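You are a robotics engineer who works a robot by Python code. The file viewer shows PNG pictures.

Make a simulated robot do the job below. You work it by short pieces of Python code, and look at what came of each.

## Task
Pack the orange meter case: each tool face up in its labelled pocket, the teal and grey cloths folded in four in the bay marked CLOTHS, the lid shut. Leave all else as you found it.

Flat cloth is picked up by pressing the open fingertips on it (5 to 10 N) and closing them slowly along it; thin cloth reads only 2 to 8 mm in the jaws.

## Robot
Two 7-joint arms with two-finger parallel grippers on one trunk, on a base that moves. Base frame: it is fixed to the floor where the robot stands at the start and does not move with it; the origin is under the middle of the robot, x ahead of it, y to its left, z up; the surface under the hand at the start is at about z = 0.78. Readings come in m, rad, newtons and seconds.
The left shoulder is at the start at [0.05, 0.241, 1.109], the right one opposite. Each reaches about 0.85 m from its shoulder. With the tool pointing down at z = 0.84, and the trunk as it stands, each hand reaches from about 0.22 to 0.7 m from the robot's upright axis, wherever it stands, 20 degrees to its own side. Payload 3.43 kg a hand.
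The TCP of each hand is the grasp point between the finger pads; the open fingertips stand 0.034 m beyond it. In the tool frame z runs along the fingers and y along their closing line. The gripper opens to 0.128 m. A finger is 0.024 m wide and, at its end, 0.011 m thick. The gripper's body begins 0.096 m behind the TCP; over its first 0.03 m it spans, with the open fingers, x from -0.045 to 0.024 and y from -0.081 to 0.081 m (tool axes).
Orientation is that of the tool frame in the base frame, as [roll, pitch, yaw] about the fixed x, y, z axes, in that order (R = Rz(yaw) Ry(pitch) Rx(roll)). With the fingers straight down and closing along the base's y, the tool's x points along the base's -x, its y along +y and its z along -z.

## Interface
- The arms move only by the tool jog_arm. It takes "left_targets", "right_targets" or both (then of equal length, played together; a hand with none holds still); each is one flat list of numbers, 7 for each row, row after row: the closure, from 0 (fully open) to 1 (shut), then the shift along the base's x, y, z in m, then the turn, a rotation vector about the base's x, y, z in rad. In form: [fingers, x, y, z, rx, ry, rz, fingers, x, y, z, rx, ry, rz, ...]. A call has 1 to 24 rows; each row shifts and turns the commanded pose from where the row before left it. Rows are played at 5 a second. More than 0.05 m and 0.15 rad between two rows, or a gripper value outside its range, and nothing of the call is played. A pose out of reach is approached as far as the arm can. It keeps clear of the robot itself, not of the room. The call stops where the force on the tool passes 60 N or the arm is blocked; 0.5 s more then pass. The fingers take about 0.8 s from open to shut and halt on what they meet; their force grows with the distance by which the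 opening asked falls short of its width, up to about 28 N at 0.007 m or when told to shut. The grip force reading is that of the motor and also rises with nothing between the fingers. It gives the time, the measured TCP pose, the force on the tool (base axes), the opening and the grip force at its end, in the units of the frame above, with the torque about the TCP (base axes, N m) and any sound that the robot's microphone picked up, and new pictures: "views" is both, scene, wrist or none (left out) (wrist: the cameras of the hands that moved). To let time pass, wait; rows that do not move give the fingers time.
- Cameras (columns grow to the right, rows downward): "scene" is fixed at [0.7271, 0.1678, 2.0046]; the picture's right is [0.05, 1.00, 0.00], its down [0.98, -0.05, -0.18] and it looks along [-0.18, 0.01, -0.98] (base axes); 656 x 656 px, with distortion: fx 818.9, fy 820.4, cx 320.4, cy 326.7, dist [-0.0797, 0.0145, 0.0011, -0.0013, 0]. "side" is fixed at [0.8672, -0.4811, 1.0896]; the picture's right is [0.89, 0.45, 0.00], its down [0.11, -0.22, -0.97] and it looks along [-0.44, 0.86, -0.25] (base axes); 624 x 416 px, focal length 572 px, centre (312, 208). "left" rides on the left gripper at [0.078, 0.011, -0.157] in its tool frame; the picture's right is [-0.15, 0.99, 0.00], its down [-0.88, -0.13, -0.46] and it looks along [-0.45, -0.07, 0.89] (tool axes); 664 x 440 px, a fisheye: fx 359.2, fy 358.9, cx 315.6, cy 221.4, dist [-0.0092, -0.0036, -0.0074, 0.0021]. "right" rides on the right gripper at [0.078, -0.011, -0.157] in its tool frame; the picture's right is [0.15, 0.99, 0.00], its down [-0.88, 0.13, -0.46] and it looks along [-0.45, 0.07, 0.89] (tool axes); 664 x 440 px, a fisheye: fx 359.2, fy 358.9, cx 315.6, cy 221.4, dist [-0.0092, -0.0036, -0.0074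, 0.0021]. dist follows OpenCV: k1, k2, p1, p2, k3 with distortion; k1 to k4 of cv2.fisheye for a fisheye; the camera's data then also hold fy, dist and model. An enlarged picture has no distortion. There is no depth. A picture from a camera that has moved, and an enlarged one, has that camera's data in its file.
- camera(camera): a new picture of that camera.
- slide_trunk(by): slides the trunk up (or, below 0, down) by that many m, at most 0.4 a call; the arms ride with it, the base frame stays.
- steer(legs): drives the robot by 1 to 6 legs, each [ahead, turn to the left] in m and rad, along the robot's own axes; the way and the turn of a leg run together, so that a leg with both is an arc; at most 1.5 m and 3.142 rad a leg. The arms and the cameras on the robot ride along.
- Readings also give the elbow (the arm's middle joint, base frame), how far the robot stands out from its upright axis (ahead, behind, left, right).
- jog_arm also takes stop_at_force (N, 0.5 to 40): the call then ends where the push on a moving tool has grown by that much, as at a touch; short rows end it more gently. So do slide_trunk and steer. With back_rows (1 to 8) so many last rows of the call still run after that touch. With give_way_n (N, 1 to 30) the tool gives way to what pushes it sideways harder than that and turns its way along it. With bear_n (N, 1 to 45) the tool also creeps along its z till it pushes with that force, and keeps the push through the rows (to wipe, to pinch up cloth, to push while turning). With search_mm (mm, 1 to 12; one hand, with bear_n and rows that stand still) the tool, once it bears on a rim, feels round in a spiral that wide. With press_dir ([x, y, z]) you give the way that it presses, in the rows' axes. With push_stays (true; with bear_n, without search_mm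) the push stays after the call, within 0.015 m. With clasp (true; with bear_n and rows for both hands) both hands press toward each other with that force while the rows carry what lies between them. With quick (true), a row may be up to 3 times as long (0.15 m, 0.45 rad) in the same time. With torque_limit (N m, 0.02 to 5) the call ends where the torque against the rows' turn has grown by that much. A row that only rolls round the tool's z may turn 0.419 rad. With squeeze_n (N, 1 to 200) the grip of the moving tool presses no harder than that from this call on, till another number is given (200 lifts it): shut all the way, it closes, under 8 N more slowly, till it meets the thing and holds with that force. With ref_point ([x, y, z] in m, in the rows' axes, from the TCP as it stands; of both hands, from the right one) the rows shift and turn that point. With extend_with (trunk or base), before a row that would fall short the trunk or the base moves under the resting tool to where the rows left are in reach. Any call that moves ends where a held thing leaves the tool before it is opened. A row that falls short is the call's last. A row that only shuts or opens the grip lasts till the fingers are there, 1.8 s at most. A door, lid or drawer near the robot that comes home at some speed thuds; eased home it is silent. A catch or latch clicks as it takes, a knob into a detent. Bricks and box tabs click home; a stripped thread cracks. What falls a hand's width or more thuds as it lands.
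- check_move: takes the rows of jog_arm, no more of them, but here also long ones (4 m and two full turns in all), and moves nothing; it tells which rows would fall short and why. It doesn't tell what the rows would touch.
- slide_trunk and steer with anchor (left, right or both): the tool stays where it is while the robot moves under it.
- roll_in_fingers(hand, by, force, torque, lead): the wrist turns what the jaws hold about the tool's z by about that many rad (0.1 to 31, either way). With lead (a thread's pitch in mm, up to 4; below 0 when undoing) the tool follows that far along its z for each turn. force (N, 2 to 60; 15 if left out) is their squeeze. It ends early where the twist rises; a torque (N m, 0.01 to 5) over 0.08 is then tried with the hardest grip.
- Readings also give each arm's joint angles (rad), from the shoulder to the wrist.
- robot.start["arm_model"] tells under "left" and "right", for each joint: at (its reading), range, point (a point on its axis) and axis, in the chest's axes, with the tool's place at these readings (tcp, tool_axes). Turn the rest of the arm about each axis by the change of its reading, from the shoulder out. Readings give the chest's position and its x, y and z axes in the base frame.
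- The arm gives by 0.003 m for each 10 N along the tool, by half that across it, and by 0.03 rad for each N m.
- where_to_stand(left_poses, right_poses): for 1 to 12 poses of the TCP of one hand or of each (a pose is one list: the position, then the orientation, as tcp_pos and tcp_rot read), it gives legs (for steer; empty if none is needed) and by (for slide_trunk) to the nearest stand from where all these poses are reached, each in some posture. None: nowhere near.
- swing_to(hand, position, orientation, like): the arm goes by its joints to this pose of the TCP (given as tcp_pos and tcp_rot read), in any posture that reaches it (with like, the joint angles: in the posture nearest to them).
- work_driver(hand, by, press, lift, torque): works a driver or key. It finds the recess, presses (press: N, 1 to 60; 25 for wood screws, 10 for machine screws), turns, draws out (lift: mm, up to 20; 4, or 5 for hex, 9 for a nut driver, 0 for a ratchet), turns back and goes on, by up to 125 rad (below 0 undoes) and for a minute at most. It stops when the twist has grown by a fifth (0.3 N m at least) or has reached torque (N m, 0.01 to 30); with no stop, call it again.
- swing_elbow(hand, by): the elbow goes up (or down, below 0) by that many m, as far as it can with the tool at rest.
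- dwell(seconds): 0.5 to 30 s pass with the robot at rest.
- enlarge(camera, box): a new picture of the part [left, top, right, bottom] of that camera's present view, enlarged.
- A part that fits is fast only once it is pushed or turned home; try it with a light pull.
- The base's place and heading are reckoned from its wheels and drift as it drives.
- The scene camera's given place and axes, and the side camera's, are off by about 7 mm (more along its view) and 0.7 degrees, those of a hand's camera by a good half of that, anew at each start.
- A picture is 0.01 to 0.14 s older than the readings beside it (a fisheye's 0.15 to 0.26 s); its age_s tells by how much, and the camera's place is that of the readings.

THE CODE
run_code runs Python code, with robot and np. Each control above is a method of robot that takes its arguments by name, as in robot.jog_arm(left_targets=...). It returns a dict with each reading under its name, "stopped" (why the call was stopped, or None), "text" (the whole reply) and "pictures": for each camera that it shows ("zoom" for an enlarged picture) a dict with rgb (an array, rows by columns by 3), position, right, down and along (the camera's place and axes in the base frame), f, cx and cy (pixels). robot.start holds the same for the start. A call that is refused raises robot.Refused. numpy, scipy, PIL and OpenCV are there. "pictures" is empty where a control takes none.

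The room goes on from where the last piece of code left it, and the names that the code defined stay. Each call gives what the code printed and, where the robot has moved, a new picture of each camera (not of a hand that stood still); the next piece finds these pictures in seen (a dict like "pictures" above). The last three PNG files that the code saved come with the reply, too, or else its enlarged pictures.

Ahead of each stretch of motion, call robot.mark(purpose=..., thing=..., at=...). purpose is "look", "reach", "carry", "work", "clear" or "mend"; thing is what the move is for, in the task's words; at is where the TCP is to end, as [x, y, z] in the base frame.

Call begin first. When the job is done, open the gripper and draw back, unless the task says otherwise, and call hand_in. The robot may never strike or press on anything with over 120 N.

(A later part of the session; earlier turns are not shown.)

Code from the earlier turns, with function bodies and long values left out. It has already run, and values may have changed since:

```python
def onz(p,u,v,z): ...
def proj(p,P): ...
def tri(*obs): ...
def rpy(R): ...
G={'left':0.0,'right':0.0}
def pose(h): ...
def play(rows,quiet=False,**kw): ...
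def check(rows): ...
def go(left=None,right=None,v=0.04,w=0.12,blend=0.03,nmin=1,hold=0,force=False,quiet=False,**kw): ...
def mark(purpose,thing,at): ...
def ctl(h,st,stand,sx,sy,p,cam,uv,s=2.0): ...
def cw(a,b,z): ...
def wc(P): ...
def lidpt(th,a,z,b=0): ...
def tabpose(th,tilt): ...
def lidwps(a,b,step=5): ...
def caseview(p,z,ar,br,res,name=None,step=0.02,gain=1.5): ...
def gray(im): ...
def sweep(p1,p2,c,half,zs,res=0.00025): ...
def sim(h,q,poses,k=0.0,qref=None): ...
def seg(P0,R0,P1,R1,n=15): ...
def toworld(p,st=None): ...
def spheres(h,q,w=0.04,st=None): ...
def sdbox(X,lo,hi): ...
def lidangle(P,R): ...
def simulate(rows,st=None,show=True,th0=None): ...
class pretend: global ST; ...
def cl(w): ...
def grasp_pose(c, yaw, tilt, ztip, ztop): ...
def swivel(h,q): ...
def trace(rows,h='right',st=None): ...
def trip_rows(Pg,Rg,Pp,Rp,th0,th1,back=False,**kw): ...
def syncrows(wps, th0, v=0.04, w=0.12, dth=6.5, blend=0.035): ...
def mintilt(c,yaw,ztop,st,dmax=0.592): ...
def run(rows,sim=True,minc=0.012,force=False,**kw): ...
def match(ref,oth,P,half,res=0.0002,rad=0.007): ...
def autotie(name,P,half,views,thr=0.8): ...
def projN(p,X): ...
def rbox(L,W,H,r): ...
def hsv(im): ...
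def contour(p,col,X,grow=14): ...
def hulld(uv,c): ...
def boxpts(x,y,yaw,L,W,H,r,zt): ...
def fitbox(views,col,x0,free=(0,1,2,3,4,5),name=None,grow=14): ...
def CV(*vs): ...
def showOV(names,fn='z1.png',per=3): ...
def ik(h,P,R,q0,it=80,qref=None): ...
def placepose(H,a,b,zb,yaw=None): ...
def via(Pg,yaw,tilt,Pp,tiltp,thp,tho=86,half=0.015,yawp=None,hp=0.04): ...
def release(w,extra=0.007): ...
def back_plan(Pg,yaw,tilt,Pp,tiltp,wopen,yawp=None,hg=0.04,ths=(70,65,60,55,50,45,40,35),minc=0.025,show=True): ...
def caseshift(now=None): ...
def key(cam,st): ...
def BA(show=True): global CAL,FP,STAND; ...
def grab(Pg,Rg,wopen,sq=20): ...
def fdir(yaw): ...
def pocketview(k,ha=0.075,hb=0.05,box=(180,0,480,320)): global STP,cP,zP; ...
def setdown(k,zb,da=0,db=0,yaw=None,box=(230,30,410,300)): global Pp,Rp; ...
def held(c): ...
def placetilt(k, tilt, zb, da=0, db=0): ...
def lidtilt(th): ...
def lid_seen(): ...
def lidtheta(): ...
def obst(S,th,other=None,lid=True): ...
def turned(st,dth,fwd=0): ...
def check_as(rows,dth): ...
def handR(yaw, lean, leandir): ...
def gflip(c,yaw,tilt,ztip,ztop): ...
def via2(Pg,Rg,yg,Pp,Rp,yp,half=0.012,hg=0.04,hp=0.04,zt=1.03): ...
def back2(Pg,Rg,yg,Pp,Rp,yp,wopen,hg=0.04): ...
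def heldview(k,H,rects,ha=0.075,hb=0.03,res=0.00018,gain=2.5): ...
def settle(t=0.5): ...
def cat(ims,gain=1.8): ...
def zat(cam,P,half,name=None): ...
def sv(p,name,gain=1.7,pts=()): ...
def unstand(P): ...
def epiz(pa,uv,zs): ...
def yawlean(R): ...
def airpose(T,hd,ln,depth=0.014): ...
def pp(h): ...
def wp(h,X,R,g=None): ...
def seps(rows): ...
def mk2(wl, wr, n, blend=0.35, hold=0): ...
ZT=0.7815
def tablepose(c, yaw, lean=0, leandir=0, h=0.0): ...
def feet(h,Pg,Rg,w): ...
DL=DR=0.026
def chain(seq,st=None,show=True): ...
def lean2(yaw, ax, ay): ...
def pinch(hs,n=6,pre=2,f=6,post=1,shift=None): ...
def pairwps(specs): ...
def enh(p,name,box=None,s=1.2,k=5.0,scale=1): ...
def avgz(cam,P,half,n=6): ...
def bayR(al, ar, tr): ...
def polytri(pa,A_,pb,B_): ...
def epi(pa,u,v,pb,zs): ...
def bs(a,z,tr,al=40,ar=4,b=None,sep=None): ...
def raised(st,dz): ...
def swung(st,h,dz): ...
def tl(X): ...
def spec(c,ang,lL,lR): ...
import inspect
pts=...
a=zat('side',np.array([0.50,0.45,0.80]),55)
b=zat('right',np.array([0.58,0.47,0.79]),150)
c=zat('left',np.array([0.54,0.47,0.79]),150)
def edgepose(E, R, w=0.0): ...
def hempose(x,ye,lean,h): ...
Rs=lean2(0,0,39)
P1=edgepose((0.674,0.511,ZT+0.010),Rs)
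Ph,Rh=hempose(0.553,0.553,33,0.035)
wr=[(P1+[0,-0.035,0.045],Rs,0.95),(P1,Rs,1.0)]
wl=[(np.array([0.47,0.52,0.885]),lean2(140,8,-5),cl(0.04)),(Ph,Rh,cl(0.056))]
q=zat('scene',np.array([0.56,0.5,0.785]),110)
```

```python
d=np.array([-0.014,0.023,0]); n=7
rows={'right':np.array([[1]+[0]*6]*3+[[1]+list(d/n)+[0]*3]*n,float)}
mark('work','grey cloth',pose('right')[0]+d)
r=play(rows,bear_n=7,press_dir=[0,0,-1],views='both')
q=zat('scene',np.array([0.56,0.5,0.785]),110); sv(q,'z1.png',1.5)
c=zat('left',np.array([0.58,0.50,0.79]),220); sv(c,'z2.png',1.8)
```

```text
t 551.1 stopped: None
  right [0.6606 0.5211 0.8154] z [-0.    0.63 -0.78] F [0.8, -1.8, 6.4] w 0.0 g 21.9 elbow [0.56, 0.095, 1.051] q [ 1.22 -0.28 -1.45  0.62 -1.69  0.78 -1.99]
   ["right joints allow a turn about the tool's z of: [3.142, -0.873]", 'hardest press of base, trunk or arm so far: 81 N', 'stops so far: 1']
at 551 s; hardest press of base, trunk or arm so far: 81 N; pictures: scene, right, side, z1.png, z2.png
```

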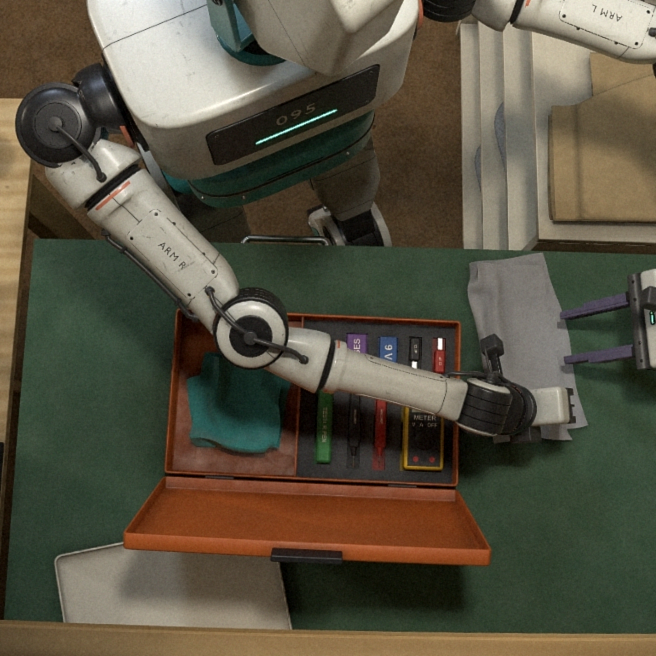

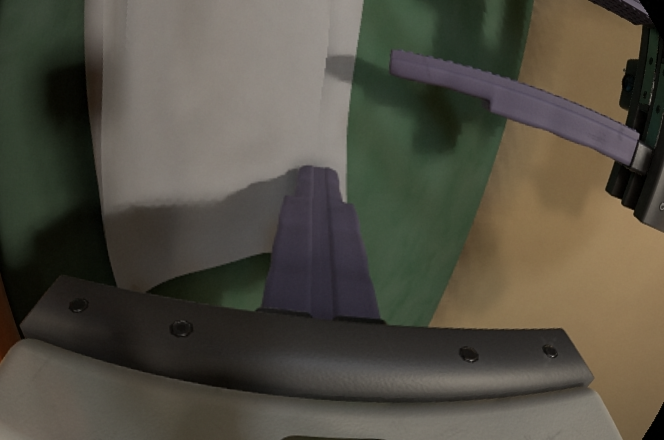

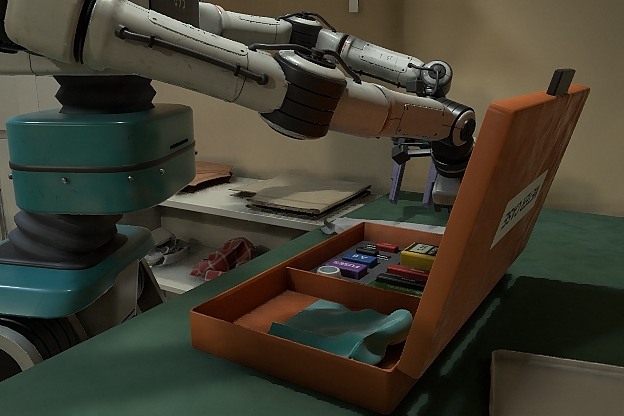

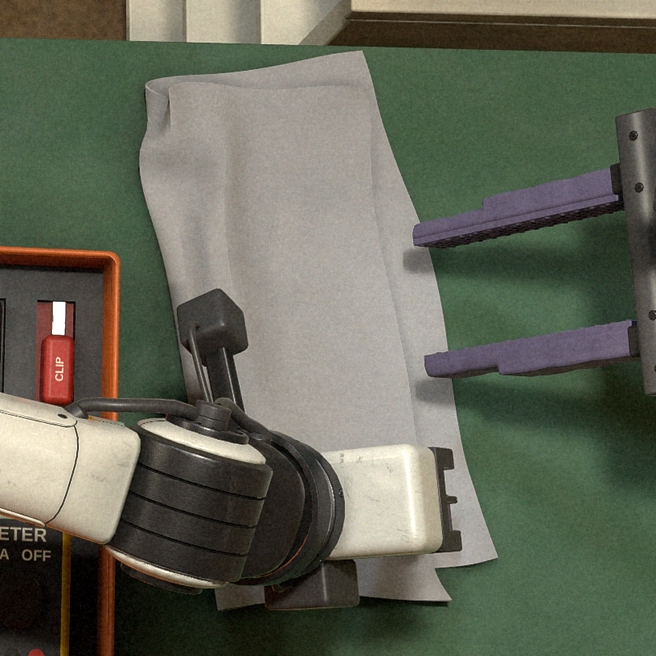

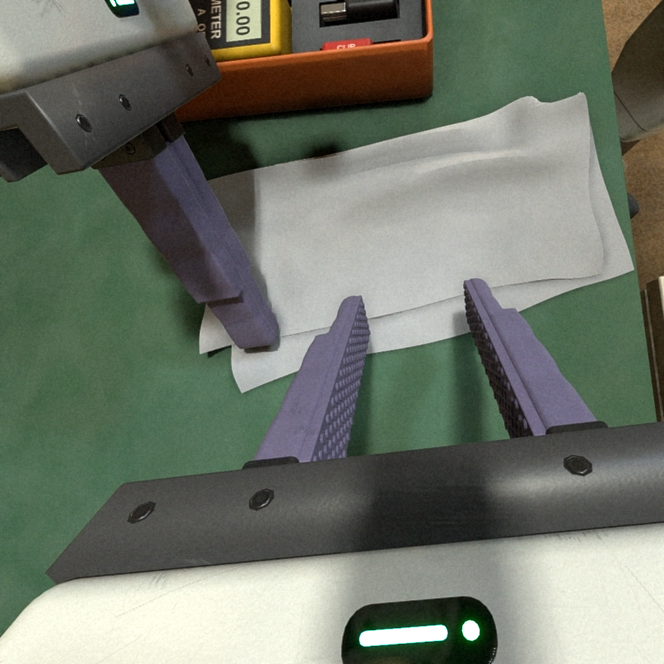

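```python
enh(q,'z1.png')
for k,v in {'bot near':(363,51),'top near':(366,88),'bot far':(497,559),'top far':(450,602),'top hem a':(378,240),'top hem b':(397,320),'top hem c':(410,385),'bot a':(420,228),'bot b':(443,320),'bot c':(456,400)}.items(): print(k,onz(q,*v,0.785).round(4))
for k,v in {'sp near':(147,82),'sp a':(168,268),'sp b':(184,380),'sp far':(218,610)}.items(): print(k,onz(q,*v,0.793).round(4))
def hempose(x,ye,lean,h,yaw=90):
    R=handR(yaw,lean,yaw-180); c=[R@np.array([s*0.012,0,0.034]) for s in(-1,1)]; o=min(c,key=lambda v:v[2])
    return np.array([x,ye,ZT+h])-o,R
Ph,Rh=hempose(0.549,0.5435,29,0.007,94)
Pr,Rr=tablepose((0.556,0.434),-86,14,94,0.055)
P0,R0=pose('right')
wr=[(P0+[-0.002,-0.012,0.03],R0,1.0),(np.array([0.60,0.45,0.872]),lean2(-45,0,28),cl(0.02)),(Pr,Rr,cl(0.04))]
wl=[(pose('left')[0],None,None),(Ph+[0,0,0.02],Rh,None),(Ph,Rh,cl(0.056))]
rows=mk2(wl,wr,16); st,w=simulate(rows); print(check(rows)[:200]); print(Ph,Pr)
```

```text
bot near [0.4127 0.5317 0.785 ]
top near [0.4329 0.5315 0.785 ]
bot far [0.6824 0.5769 0.785 ]
top far [0.7031 0.5508 0.785 ]
top hem a [0.5146 0.5306 0.785 ]
top hem b [0.5572 0.5368 0.785 ]
top hem c [0.5914 0.5405 0.785 ]
bot a [0.5091 0.5532 0.785 ]
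bot b [0.5581 0.5608 0.785 ]
bot c [0.6001 0.5636 0.785 ]
sp near [0.4272 0.4142 0.793 ]
sp a [0.5265 0.4179 0.793 ]
sp b [0.5851 0.4219 0.793 ]
sp far [0.7026 0.4304 0.793 ]
rows 16 ikerr 0.0 margin {'left': np.float64(0.61), 'right': np.float64(0.17)} {'Rarm': (0.044, 'finger', 3, 105)} elbowR [0.591 0.074 1.096] elbowL [0.259 0.638 1.132]
every row is in reach
[0.5486 0.5495 0.8241] [0.5565 0.4271 0.8722]
at 551 s; hardest press of base, trunk or arm so far: 81 N; pictures: scene, side, z1.png
```

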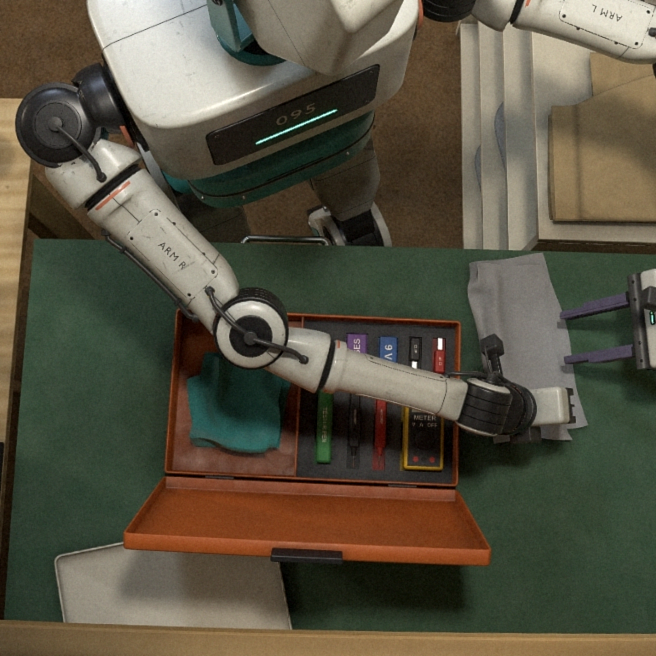

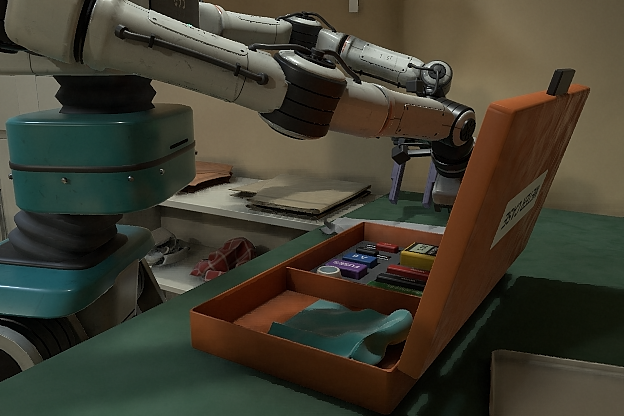

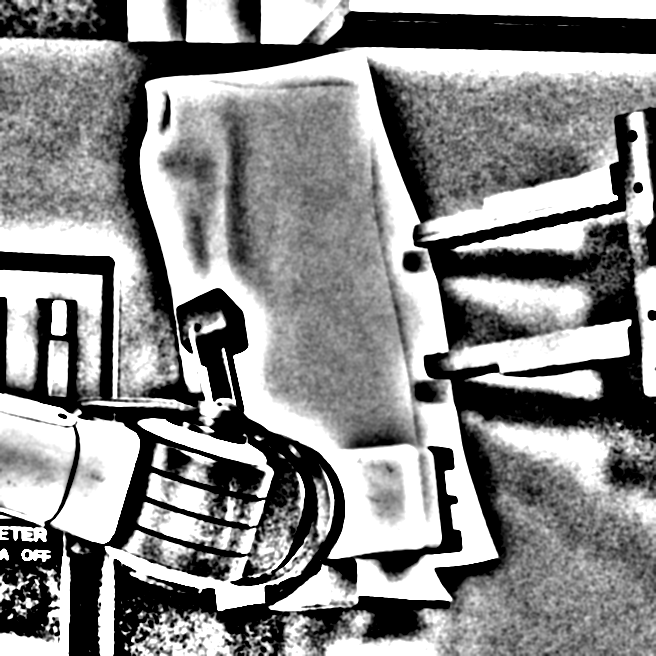

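```python
Ph,Rh=hempose(0.549,0.5425,29,0.006,96)
Pr,Rr=tablepose((0.558,0.434),-84,14,96,0.055)
wr=[(P0+[-0.002,-0.012,0.03],R0,1.0),(np.array([0.60,0.45,0.872]),lean2(-45,0,28),cl(0.02)),(Pr,Rr,cl(0.04))]
wl=[(pose('left')[0],None,None),(Ph+[0,0,0.02],Rh,None),(Ph,Rh,cl(0.056))]
mark('reach','grey cloth',Ph)
r=run(mk2(wl,wr,16),views='both')
c=zat('left',np.array([0.549,0.5425,0.785]),110); enh(c,'z2.png'); sv(c,'z3.png',1.8)
q=zat('scene',np.array([0.56,0.5,0.785]),110); sv(q,'z1.png',1.5)
```

```text
rows 16 ikerr 0.0 margin {'left': np.float64(0.61), 'right': np.float64(0.17)} {'Rarm': (0.044, 'finger', 3, 105)} elbowR [0.592 0.074 1.097] elbowL [0.255 0.639 1.132]
t 554.8 stopped: None
  left [0.5487 0.5491 0.8234] z [ 0.05 -0.48 -0.88] F [0.5, -0.3, 3.2] w 0.0542 g 0.0 elbow [0.257, 0.639, 1.136] q [ 1.56  0.94 -1.94  1.33 -0.94  1.21 -1.68]
  right [0.5572 0.4272 0.8699] z [-0.02  0.24 -0.97] F [-0.3, -0.2, 0.0] w 0.0393 g 0.1 elbow [0.594, 0.07, 1.089] q [ 1.38 -0.16 -1.48  1.21 -1.8   1.37  0.07]
   ["left joints allow a turn about the tool's z of: [1.396, -4.887]", "right joints allow a turn about the tool's z of: [2.967, -2.967]", 'hardest press of base, trunk or arm so far: 81 N', 'stops so far: 1']
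at 555 s; hardest press of base, trunk or arm so far: 81 N; pictures: scene, right, left, side, z2.png, z3.png, z1.png
```

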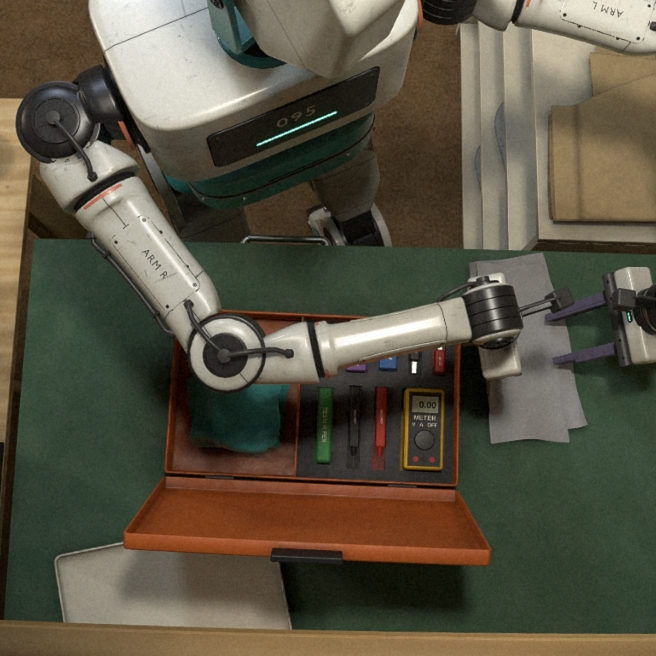

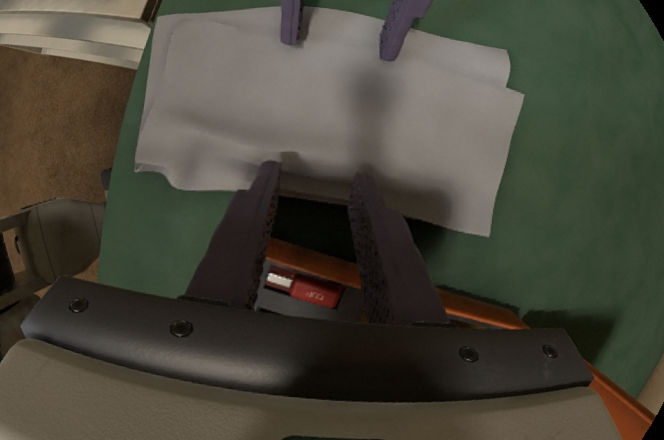

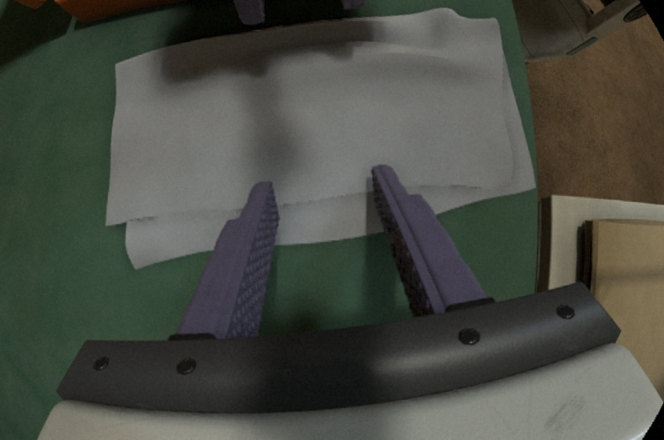

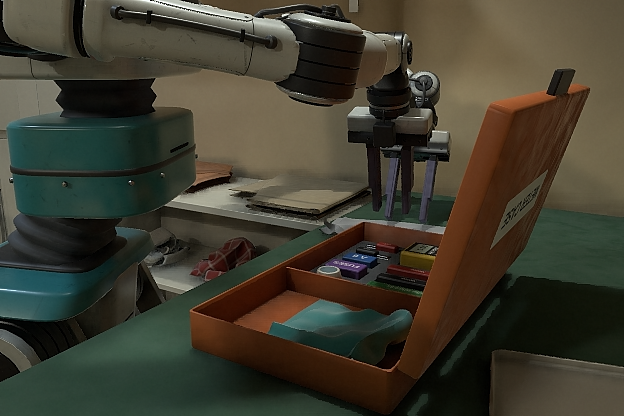

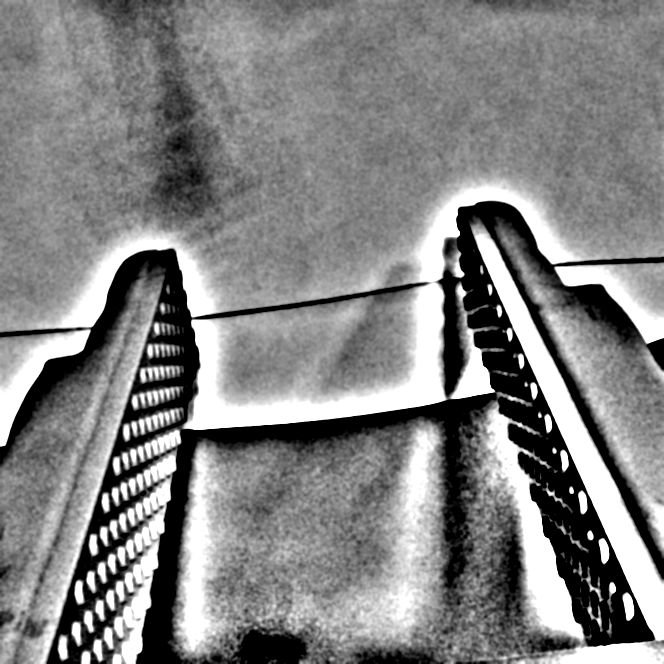

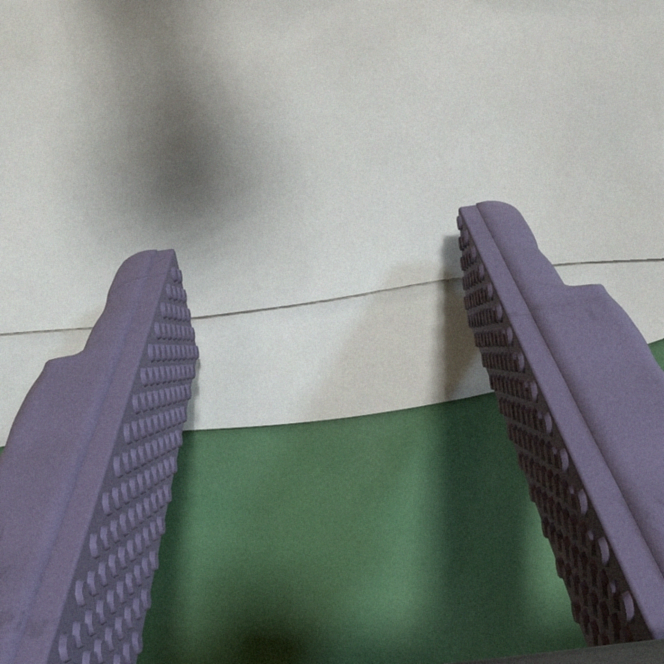

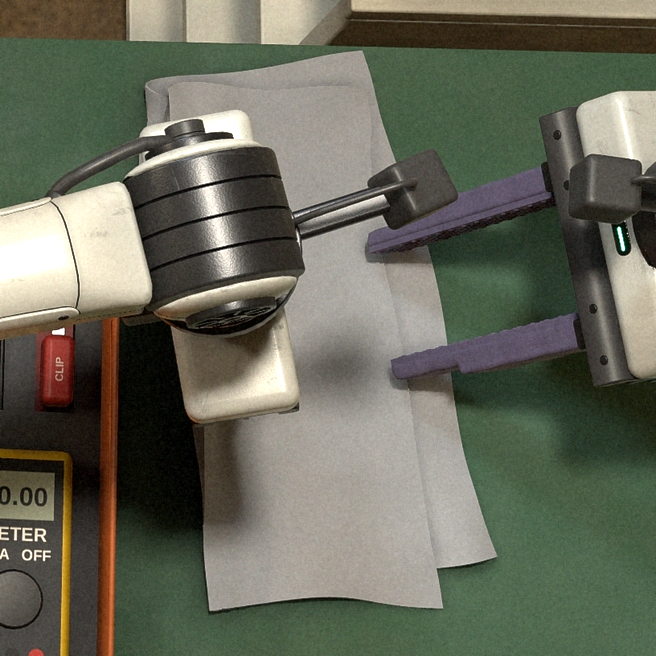

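```python
P,R=pose('left')
for s in(-1,1):
    E=[P+R@np.array([sx*0.012,s*(0.0542/2),0.034]) for sx in(-1,1)]
    print('edge',[e.round(4) for e in E],[np.round(proj(c,e)) for e in E])
for k,v in {'top':[(90,328),(200,318),(330,299),(440,281),(560,264)],'bot':[(0,445),(190,430),(330,421),(490,394),(660,340)]}.items():
    print(k,[onz(c,*u,0.786 if k=='top' else 0.783)[:2].round(4) for u in v])
```

```text
edge [array([0.5763, 0.546 , 0.7878]), array([0.5784, 0.5251, 0.7994])] [array([198., 359.]), array([175., 252.])]
edge [array([0.5223, 0.5404, 0.7878]), array([0.5245, 0.5195, 0.7994])] [array([457., 323.]), array([448., 212.])]
top [array([0.5996, 0.5386]), array([0.576 , 0.5373]), array([0.5484, 0.5343]), array([0.5254, 0.5314]), array([0.5008, 0.5288])]
bot [array([0.6209, 0.563 ]), array([0.5793, 0.5609]), array([0.5493, 0.5598]), array([0.5157, 0.5551]), array([0.4805, 0.545 ])]
at 555 s; hardest press of base, trunk or arm so far: 81 N; pictures: none, as the robot has not moved
```

```python
ws=list(np.linspace(0.056,0.011,10)[1:])+[0.0]
rows=[[G['left'],0,-0.003,-0.001,0,0,0]]+[[G['left']]+[0]*6]*2+[[cl(w) if w>0 else 1.0]+[0]*6 for w in ws]+[[1]+[0]*6]*2
r=play({'left':np.array(rows,float)},bear_n=9.5,press_dir=[0,0,-1],squeeze_n=200,views='both')
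c=zat('left',np.array([0.549,0.51,0.79]),150); sv(c,'z2.png',1.8)
d=zat('right',np.array([0.553,0.50,0.79]),150); sv(d,'z3.png',1.5)
q=zat('scene',np.array([0.56,0.5,0.785]),110); sv(q,'z1.png',1.5)
```

```text
t 558.8 stopped: None
  left [0.5506 0.5458 0.8171] z [ 0.05 -0.49 -0.87] F [2.8, 0.1, 8.6] w 0.004 g 28.1 elbow [0.259, 0.638, 1.131] q [ 1.54  0.93 -1.93  1.32 -0.94  1.2  -1.68]
   ["left joints allow a turn about the tool's z of: [1.396, -4.887]", 'hardest press of base, trunk or arm so far: 81 N', 'stops so far: 1']
at 559 s; hardest press of base, trunk or arm so far: 81 N; pictures: scene, left, side, z2.png, z3.png, z1.png
```

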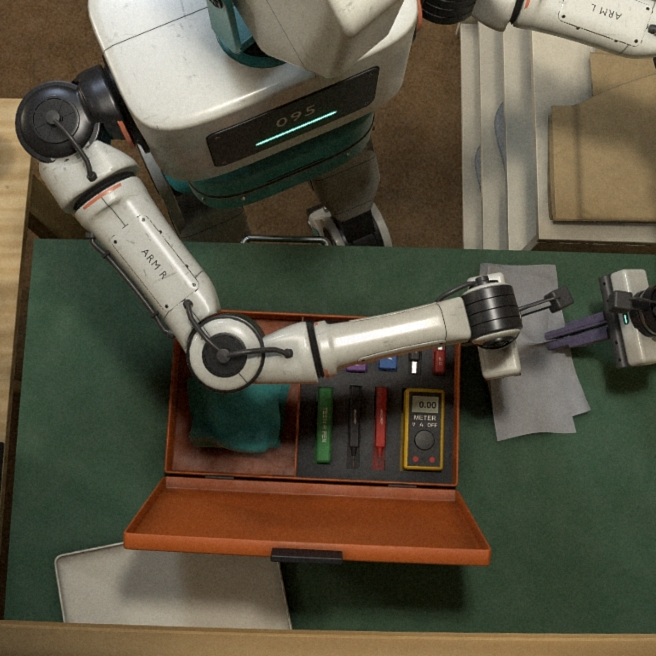

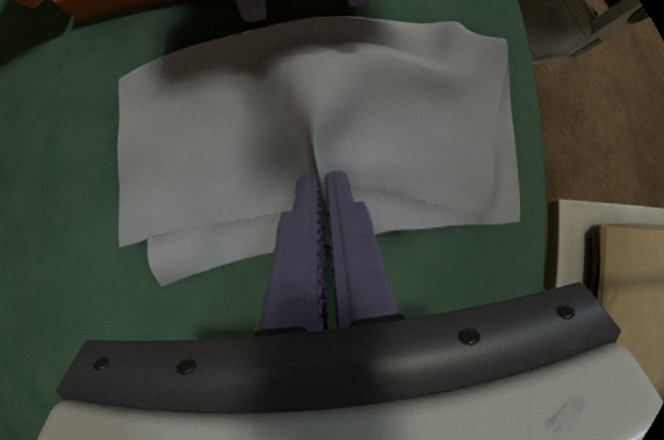

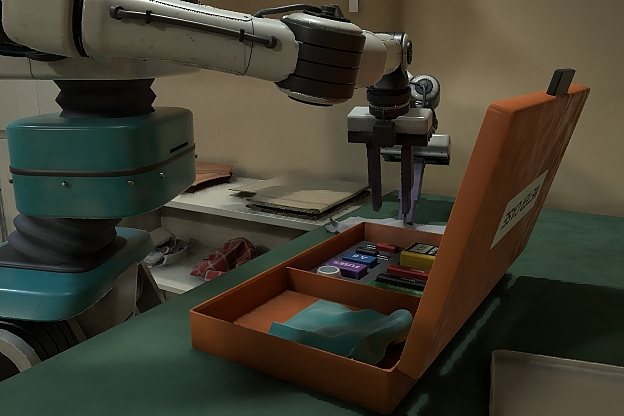

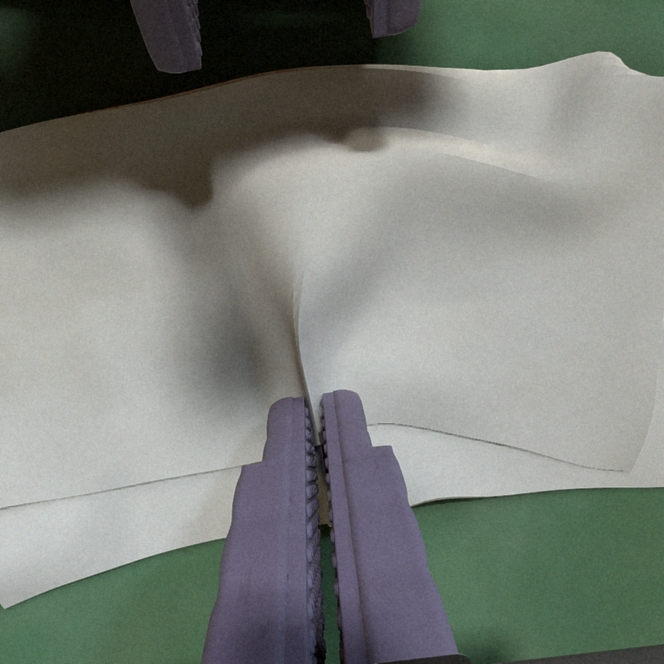

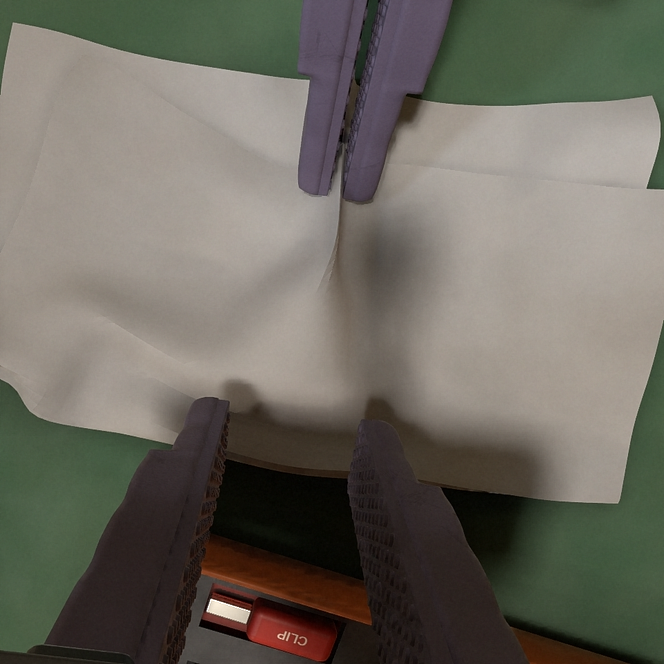

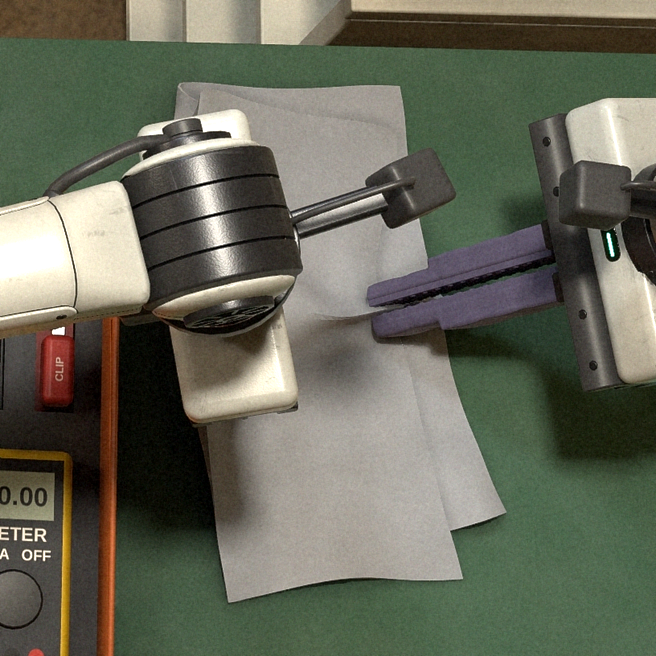

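```python
X=pp('left'); print(X)
Rl=handR(96,27,-84)
w_=wp('left',X+[0,-0.004,0.045],Rl)
mark('work','grey cloth',w_[0])
r=go(left=[w_],v=0.015,nmin=5,views='both')
c=zat('left',np.array([0.554,0.47,0.80]),150); sv(c,'z2.png',1.8)
d=zat('right',np.array([0.555,0.47,0.80]),150); sv(d,'z3.png',1.5)
e=zat('side',np.array([0.555,0.45,0.82]),55); sv(e,'z1.png',1.8)
```

```text
[0.5519 0.5332 0.7944]
t 560.4 stopped: None
  left [0.5492 0.5414 0.8588] z [ 0.04 -0.45 -0.89] F [2.1, -1.0, -0.2] w 0.0037 g 28.3 elbow [0.25, 0.641, 1.152] q [ 1.64  0.96 -1.92  1.42 -0.99  1.25 -1.56]
   ["left joints allow a turn about the tool's z of: [1.396, -4.712]", 'hardest press of base, trunk or arm so far: 81 N', 'stops so far: 1']
at 560 s; hardest press of base, trunk or arm so far: 81 N; pictures: scene, left, side, z2.png, z3.png, z1.png
```

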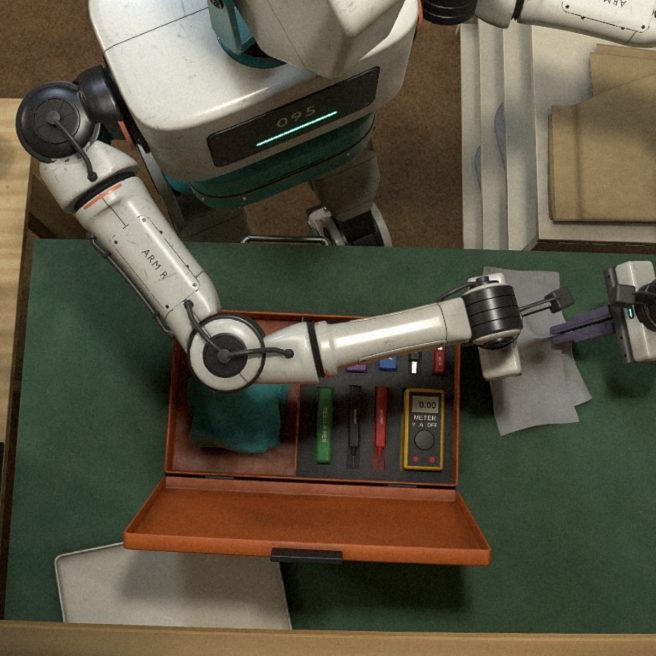

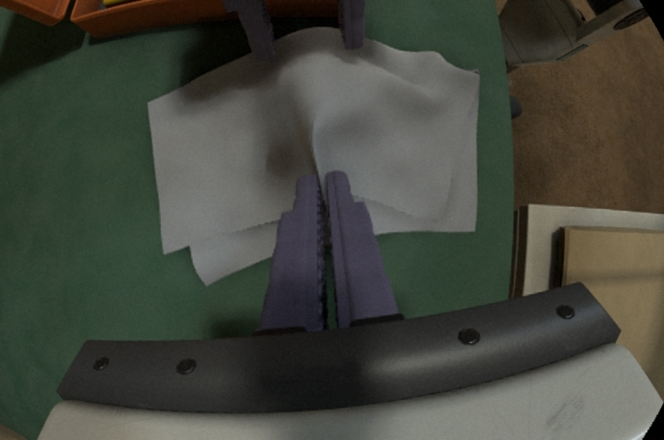

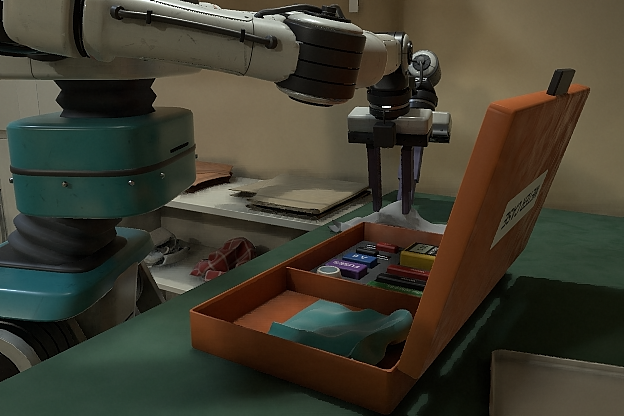

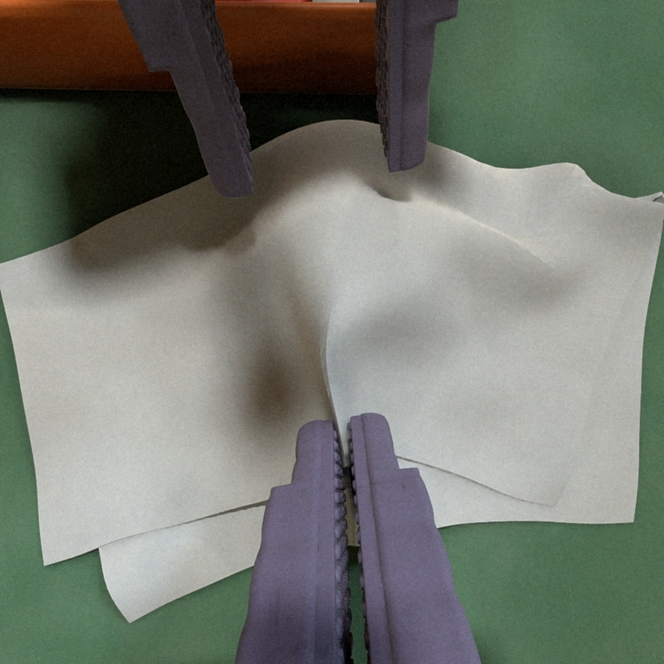

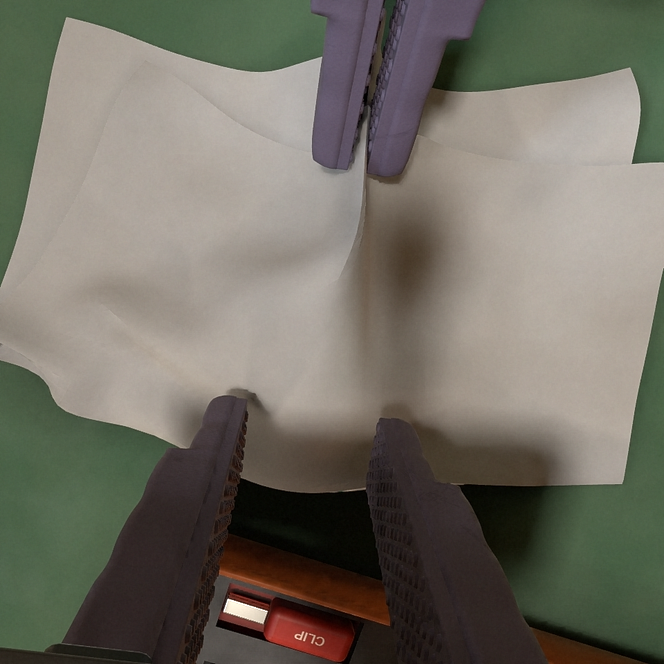

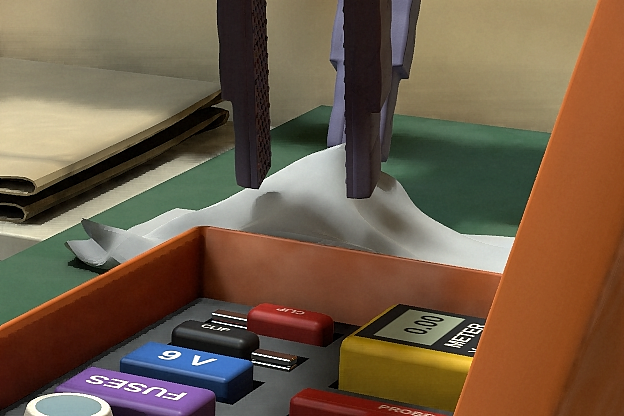

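```python
X=pp('left')
Rl=handR(95,23,-85)
w_=wp('left',X+[0,-0.006,0.027],Rl)
Pr,Rr=pose('right')
mark('work','grey cloth',w_[0])
r=run(mk2([w_],[(Pr+[0.0,0.0,0.002],Rr,cl(0.062))],5),views='both')
c=zat('left',np.array([0.554,0.47,0.81]),150); sv(c,'z2.png',1.8)
d=zat('right',np.array([0.555,0.47,0.81]),150); sv(d,'z3.png',1.5)
e=zat('side',np.array([0.555,0.45,0.82]),55); sv(e,'z1.png',1.8)
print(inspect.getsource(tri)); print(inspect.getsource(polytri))
```

```text
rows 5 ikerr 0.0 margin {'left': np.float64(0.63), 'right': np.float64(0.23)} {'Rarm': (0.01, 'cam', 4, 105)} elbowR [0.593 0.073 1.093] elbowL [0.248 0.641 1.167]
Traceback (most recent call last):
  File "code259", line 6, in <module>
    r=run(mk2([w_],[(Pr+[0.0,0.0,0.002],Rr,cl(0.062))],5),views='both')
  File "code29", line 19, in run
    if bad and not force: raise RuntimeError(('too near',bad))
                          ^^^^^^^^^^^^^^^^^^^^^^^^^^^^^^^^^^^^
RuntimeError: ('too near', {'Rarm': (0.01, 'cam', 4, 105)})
at 560 s; hardest press of base, trunk or arm so far: 81 N; pictures: none, as the robot has not moved
```

```python
Rl=handR(95,31,-85)
w_=wp('left',X+[0,-0.006,0.027],Rl)
mark('work','grey cloth',w_[0])
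r=run(mk2([w_],[(Pr+[0.0,0.0,0.002],Rr,cl(0.062))],5),views='both')
c=zat('left',np.array([0.554,0.47,0.81]),150); sv(c,'z2.png',1.8)
d=zat('right',np.array([0.555,0.47,0.81]),150); sv(d,'z3.png',1.5)
e=zat('side',np.array([0.555,0.45,0.82]),55); sv(e,'z1.png',1.8)
```

```text
rows 5 ikerr 0.0 margin {'left': np.float64(0.65), 'right': np.float64(0.23)} {'Rarm': (0.028, 'cam', 0, 105)} elbowR [0.593 0.073 1.093] elbowL [0.247 0.642 1.154]
t 561.7 stopped: None
  left [0.5489 0.5371 0.8845] z [ 0.05 -0.51 -0.86] F [3.4, -2.0, 0.8] w 0.0037 g 27.8 elbow [0.245, 0.643, 1.154] q [ 1.65  0.98 -1.88  1.4  -0.92  1.32 -1.6 ]
  right [0.5575 0.4273 0.8713] z [-0.02  0.25 -0.97] F [-1.2, -0.9, 1.2] w 0.0602 g 0.1 elbow [0.594, 0.07, 1.09] q [ 1.38 -0.16 -1.48  1.21 -1.8   1.37  0.07]
   ["left joints allow a turn about the tool's z of: [1.396, -4.712]", "right joints allow a turn about the tool's z of: [2.967, -2.967]", 'hardest press of base, trunk or arm so far: 81 N', 'stops so far: 1']
at 562 s; hardest press of base, trunk or arm so far: 81 N; pictures: scene, right, left, side, z2.png, z3.png, z1.png
```

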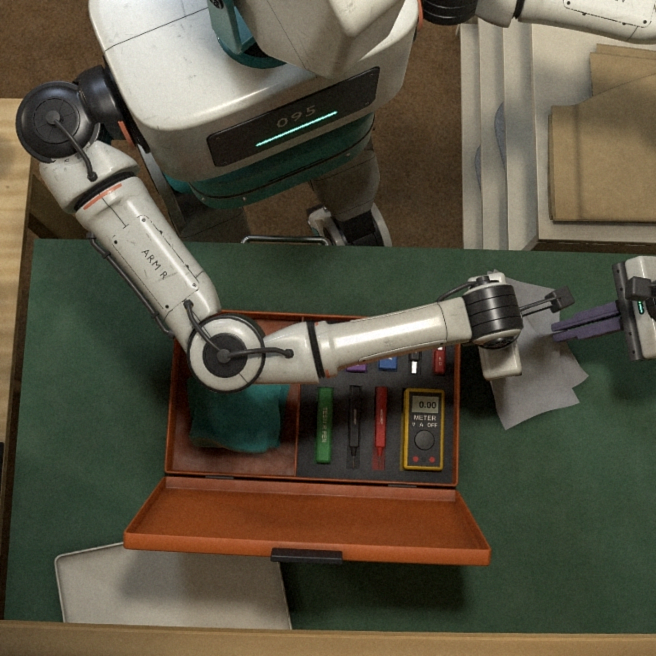

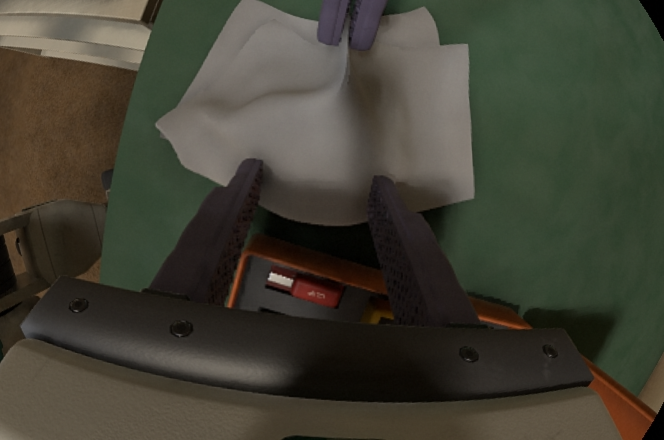

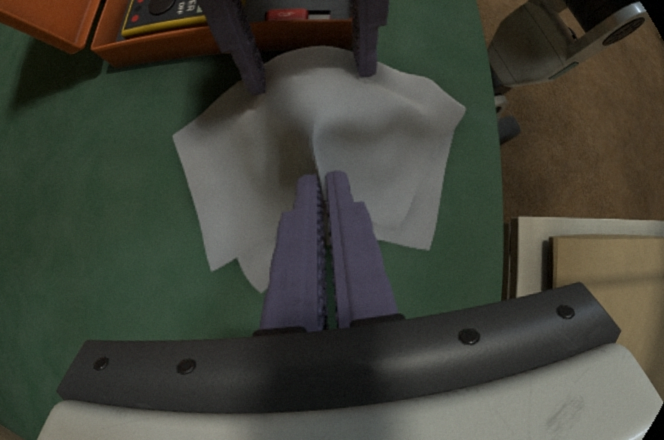

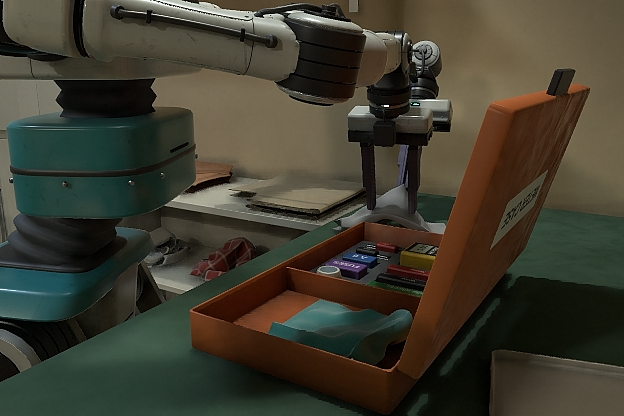

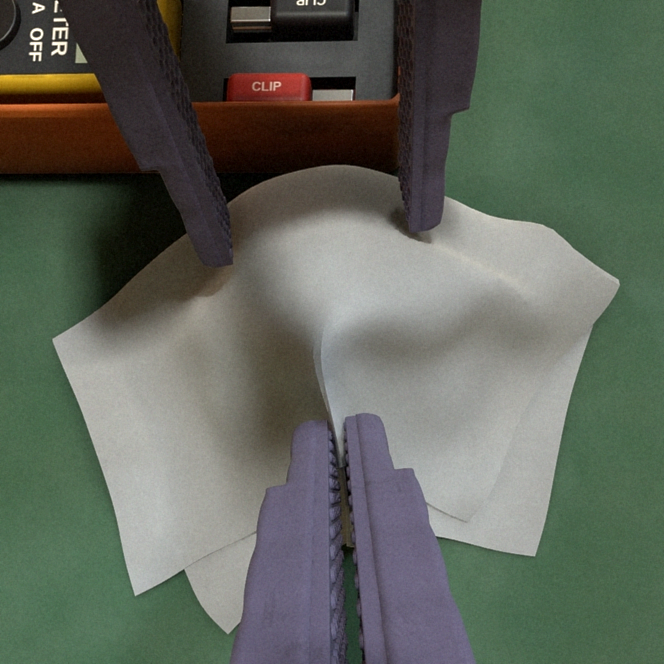

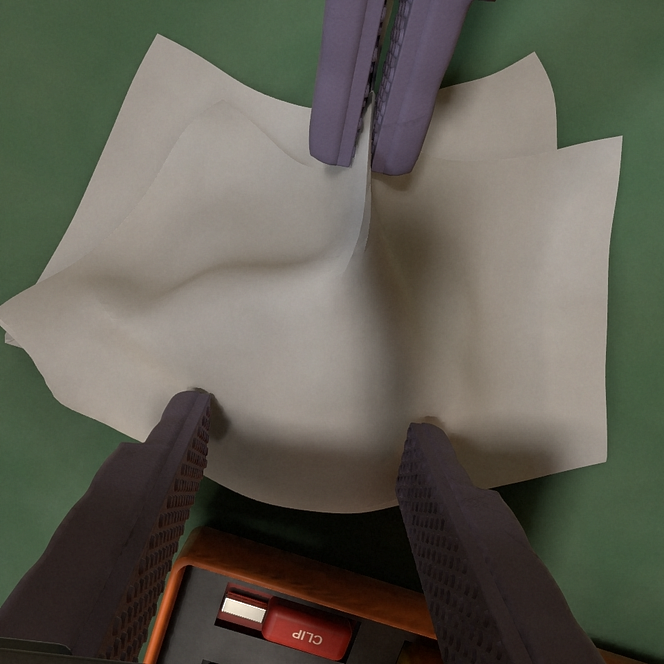

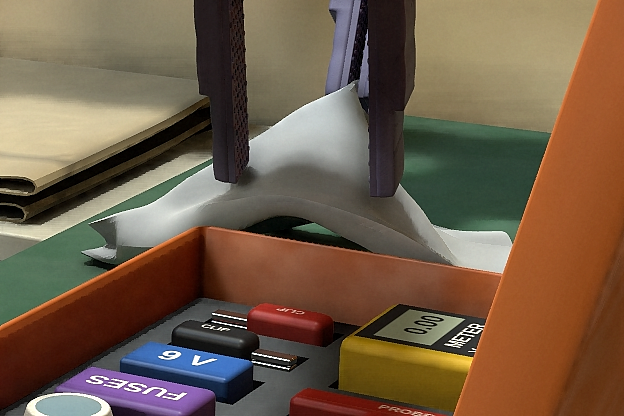

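```python
sideS=[(120,243),(150,222),(190,207),(240,198),(285,198),(330,208),(380,224),(430,245),(470,262)]
polytri(d,[(140,440),(220,487),(280,505),(340,513),(395,507),(500,484)],e,sideS)
print()
polytri(c,[(180,238),(250,190),(300,170),(345,165),(390,175),(460,205)],e,sideS)
P,R=pose('right')
for s in(-1,1): print([ (P+R@np.array([sx*0.012,s*0.030,0.034])).round(4) for sx in(-1,1)])
print(pp('left'))
print('corners')
print('bot near',tri((c,535,555),(d,158,35)))
print('top near',tri((c,468,521),(d,220,100)))
print('bot far',tri((c,228,633),(d,535,52)))
print('top far',tri((c,135,596),(d,622,136)))
print('sp far',tri((c,53,340),(d,607,461)))
print('sp near',tri((c,620,285),(e,92,224)))
```

```text
(140, 440) [0.501  0.422  0.8207] 0.0
(220, 487) [0.5313 0.4147 0.8319] 0.0001
(280, 505) [0.552  0.414  0.8349] 0.0002
(340, 513) [0.5721 0.4154 0.833 ] 0.0
(395, 507) [0.5907 0.4206 0.828 ] 0.0
(500, 484) [0.6298 0.4347 0.8122] 0.0001

(180, 238) [0.6107 0.4255 0.8211] 0.0001
(250, 190) [0.5807 0.4149 0.8318] 0.0001
(300, 170) [0.5612 0.411  0.8354] 0.0
(345, 165) [0.5448 0.4102 0.8349] 0.0001
(390, 175) [0.5287 0.4134 0.8314] 0.0
(460, 205) [0.5027 0.4216 0.8216] 0.0001
[array([0.528 , 0.4211, 0.8353]), array([0.5257, 0.4442, 0.8413])]
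[array([0.5877, 0.4271, 0.8354]), array([0.5854, 0.4503, 0.8414])]
[0.5502 0.5238 0.8622]
corners
bot near (array([0.4756, 0.5547, 0.7883]), [0.0006, 0.0006])
top near (array([0.5015, 0.5397, 0.7909]), [0.0002, 0.0002])
bot far (array([0.6043, 0.5828, 0.7877]), [0.0002, 0.0002])
top far (array([0.6448, 0.5659, 0.7861]), [0.0001, 0.0001])
sp far (array([0.6792, 0.4511, 0.7888]), [0.0002, 0.0002])
sp near (array([0.4405, 0.4493, 0.8003]), [0.0024, 0.0024])
at 562 s; hardest press of base, trunk or arm so far: 81 N; pictures: none, as the robot has not moved
```

```python
Pr,Rr=pose('right'); PL,RL=pose('left')
ws=[0.075,0.088,0.088,0.084,0.078,0.070,0.061,0.052,0.043,0.034,0.026,0.018,0.010,0,0,0]
zs=[0.836,0.834,0.824,0.814,0.806,0.801,0.798,0.796,0.795,0.795,0.795,0.795,0.795,0.795,0.795,0.795]
rowsR=[];rowsL=[];zp=0.8353
for i,(w_,z_) in enumerate(zip(ws,zs)):
    rowsR.append([cl(w_) if w_>0 else 1.0,-0.001 if i<2 else 0,0.0005 if i<2 else 0,z_-zp,0,0,0]); zp=z_
    rowsL.append([1.0,0,-0.001 if 2<=i<7 else 0,0,0,0,0])
rows={'left':np.array(rowsL),'right':np.array(rowsR)}
mark('reach','grey cloth',Pr+rows['right'][:,1:4].sum(0))
r=run(rows,squeeze_n=200,views='both')
c=zat('left',np.array([0.554,0.47,0.81]),150); sv(c,'z2.png',1.8)
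d=zat('right',np.array([0.555,0.47,0.81]),170); sv(d,'z3.png',1.5)
e=zat('side',np.array([0.555,0.45,0.82]),55); sv(e,'z1.png',1.8)
```

```text
rows 16 ikerr 0.0 margin {'left': np.float64(0.68), 'right': np.float64(0.22)} {'Rarm': (0.036, 'cam', 1, 105)} elbowR [0.587 0.074 1.074] elbowL [0.245 0.643 1.154]
t 571.5 stopped: None
  left [0.5487 0.5324 0.8841] z [ 0.05 -0.51 -0.86] F [2.9, -1.6, 2.2] w 0.0037 g 28.1 elbow [0.245, 0.643, 1.154] q [ 1.65  0.98 -1.88  1.41 -0.93  1.31 -1.59]
  right [0.5555 0.4286 0.8309] z [-0.02  0.24 -0.97] F [0.3, 0.9, 2.5] w 0.004 g 10.4 elbow [0.588, 0.072, 1.071] q [ 1.32 -0.17 -1.53  1.18 -1.84  1.31  0.05]
   ["left joints allow a turn about the tool's z of: [1.396, -4.712]", "right joints allow a turn about the tool's z of: [2.967, -2.967]", 'hardest press of base, trunk or arm so far: 81 N', 'stops so far: 1']
at 572 s; hardest press of base, trunk or arm so far: 81 N; pictures: scene, right, left, side, z2.png, z3.png, z1.png
```

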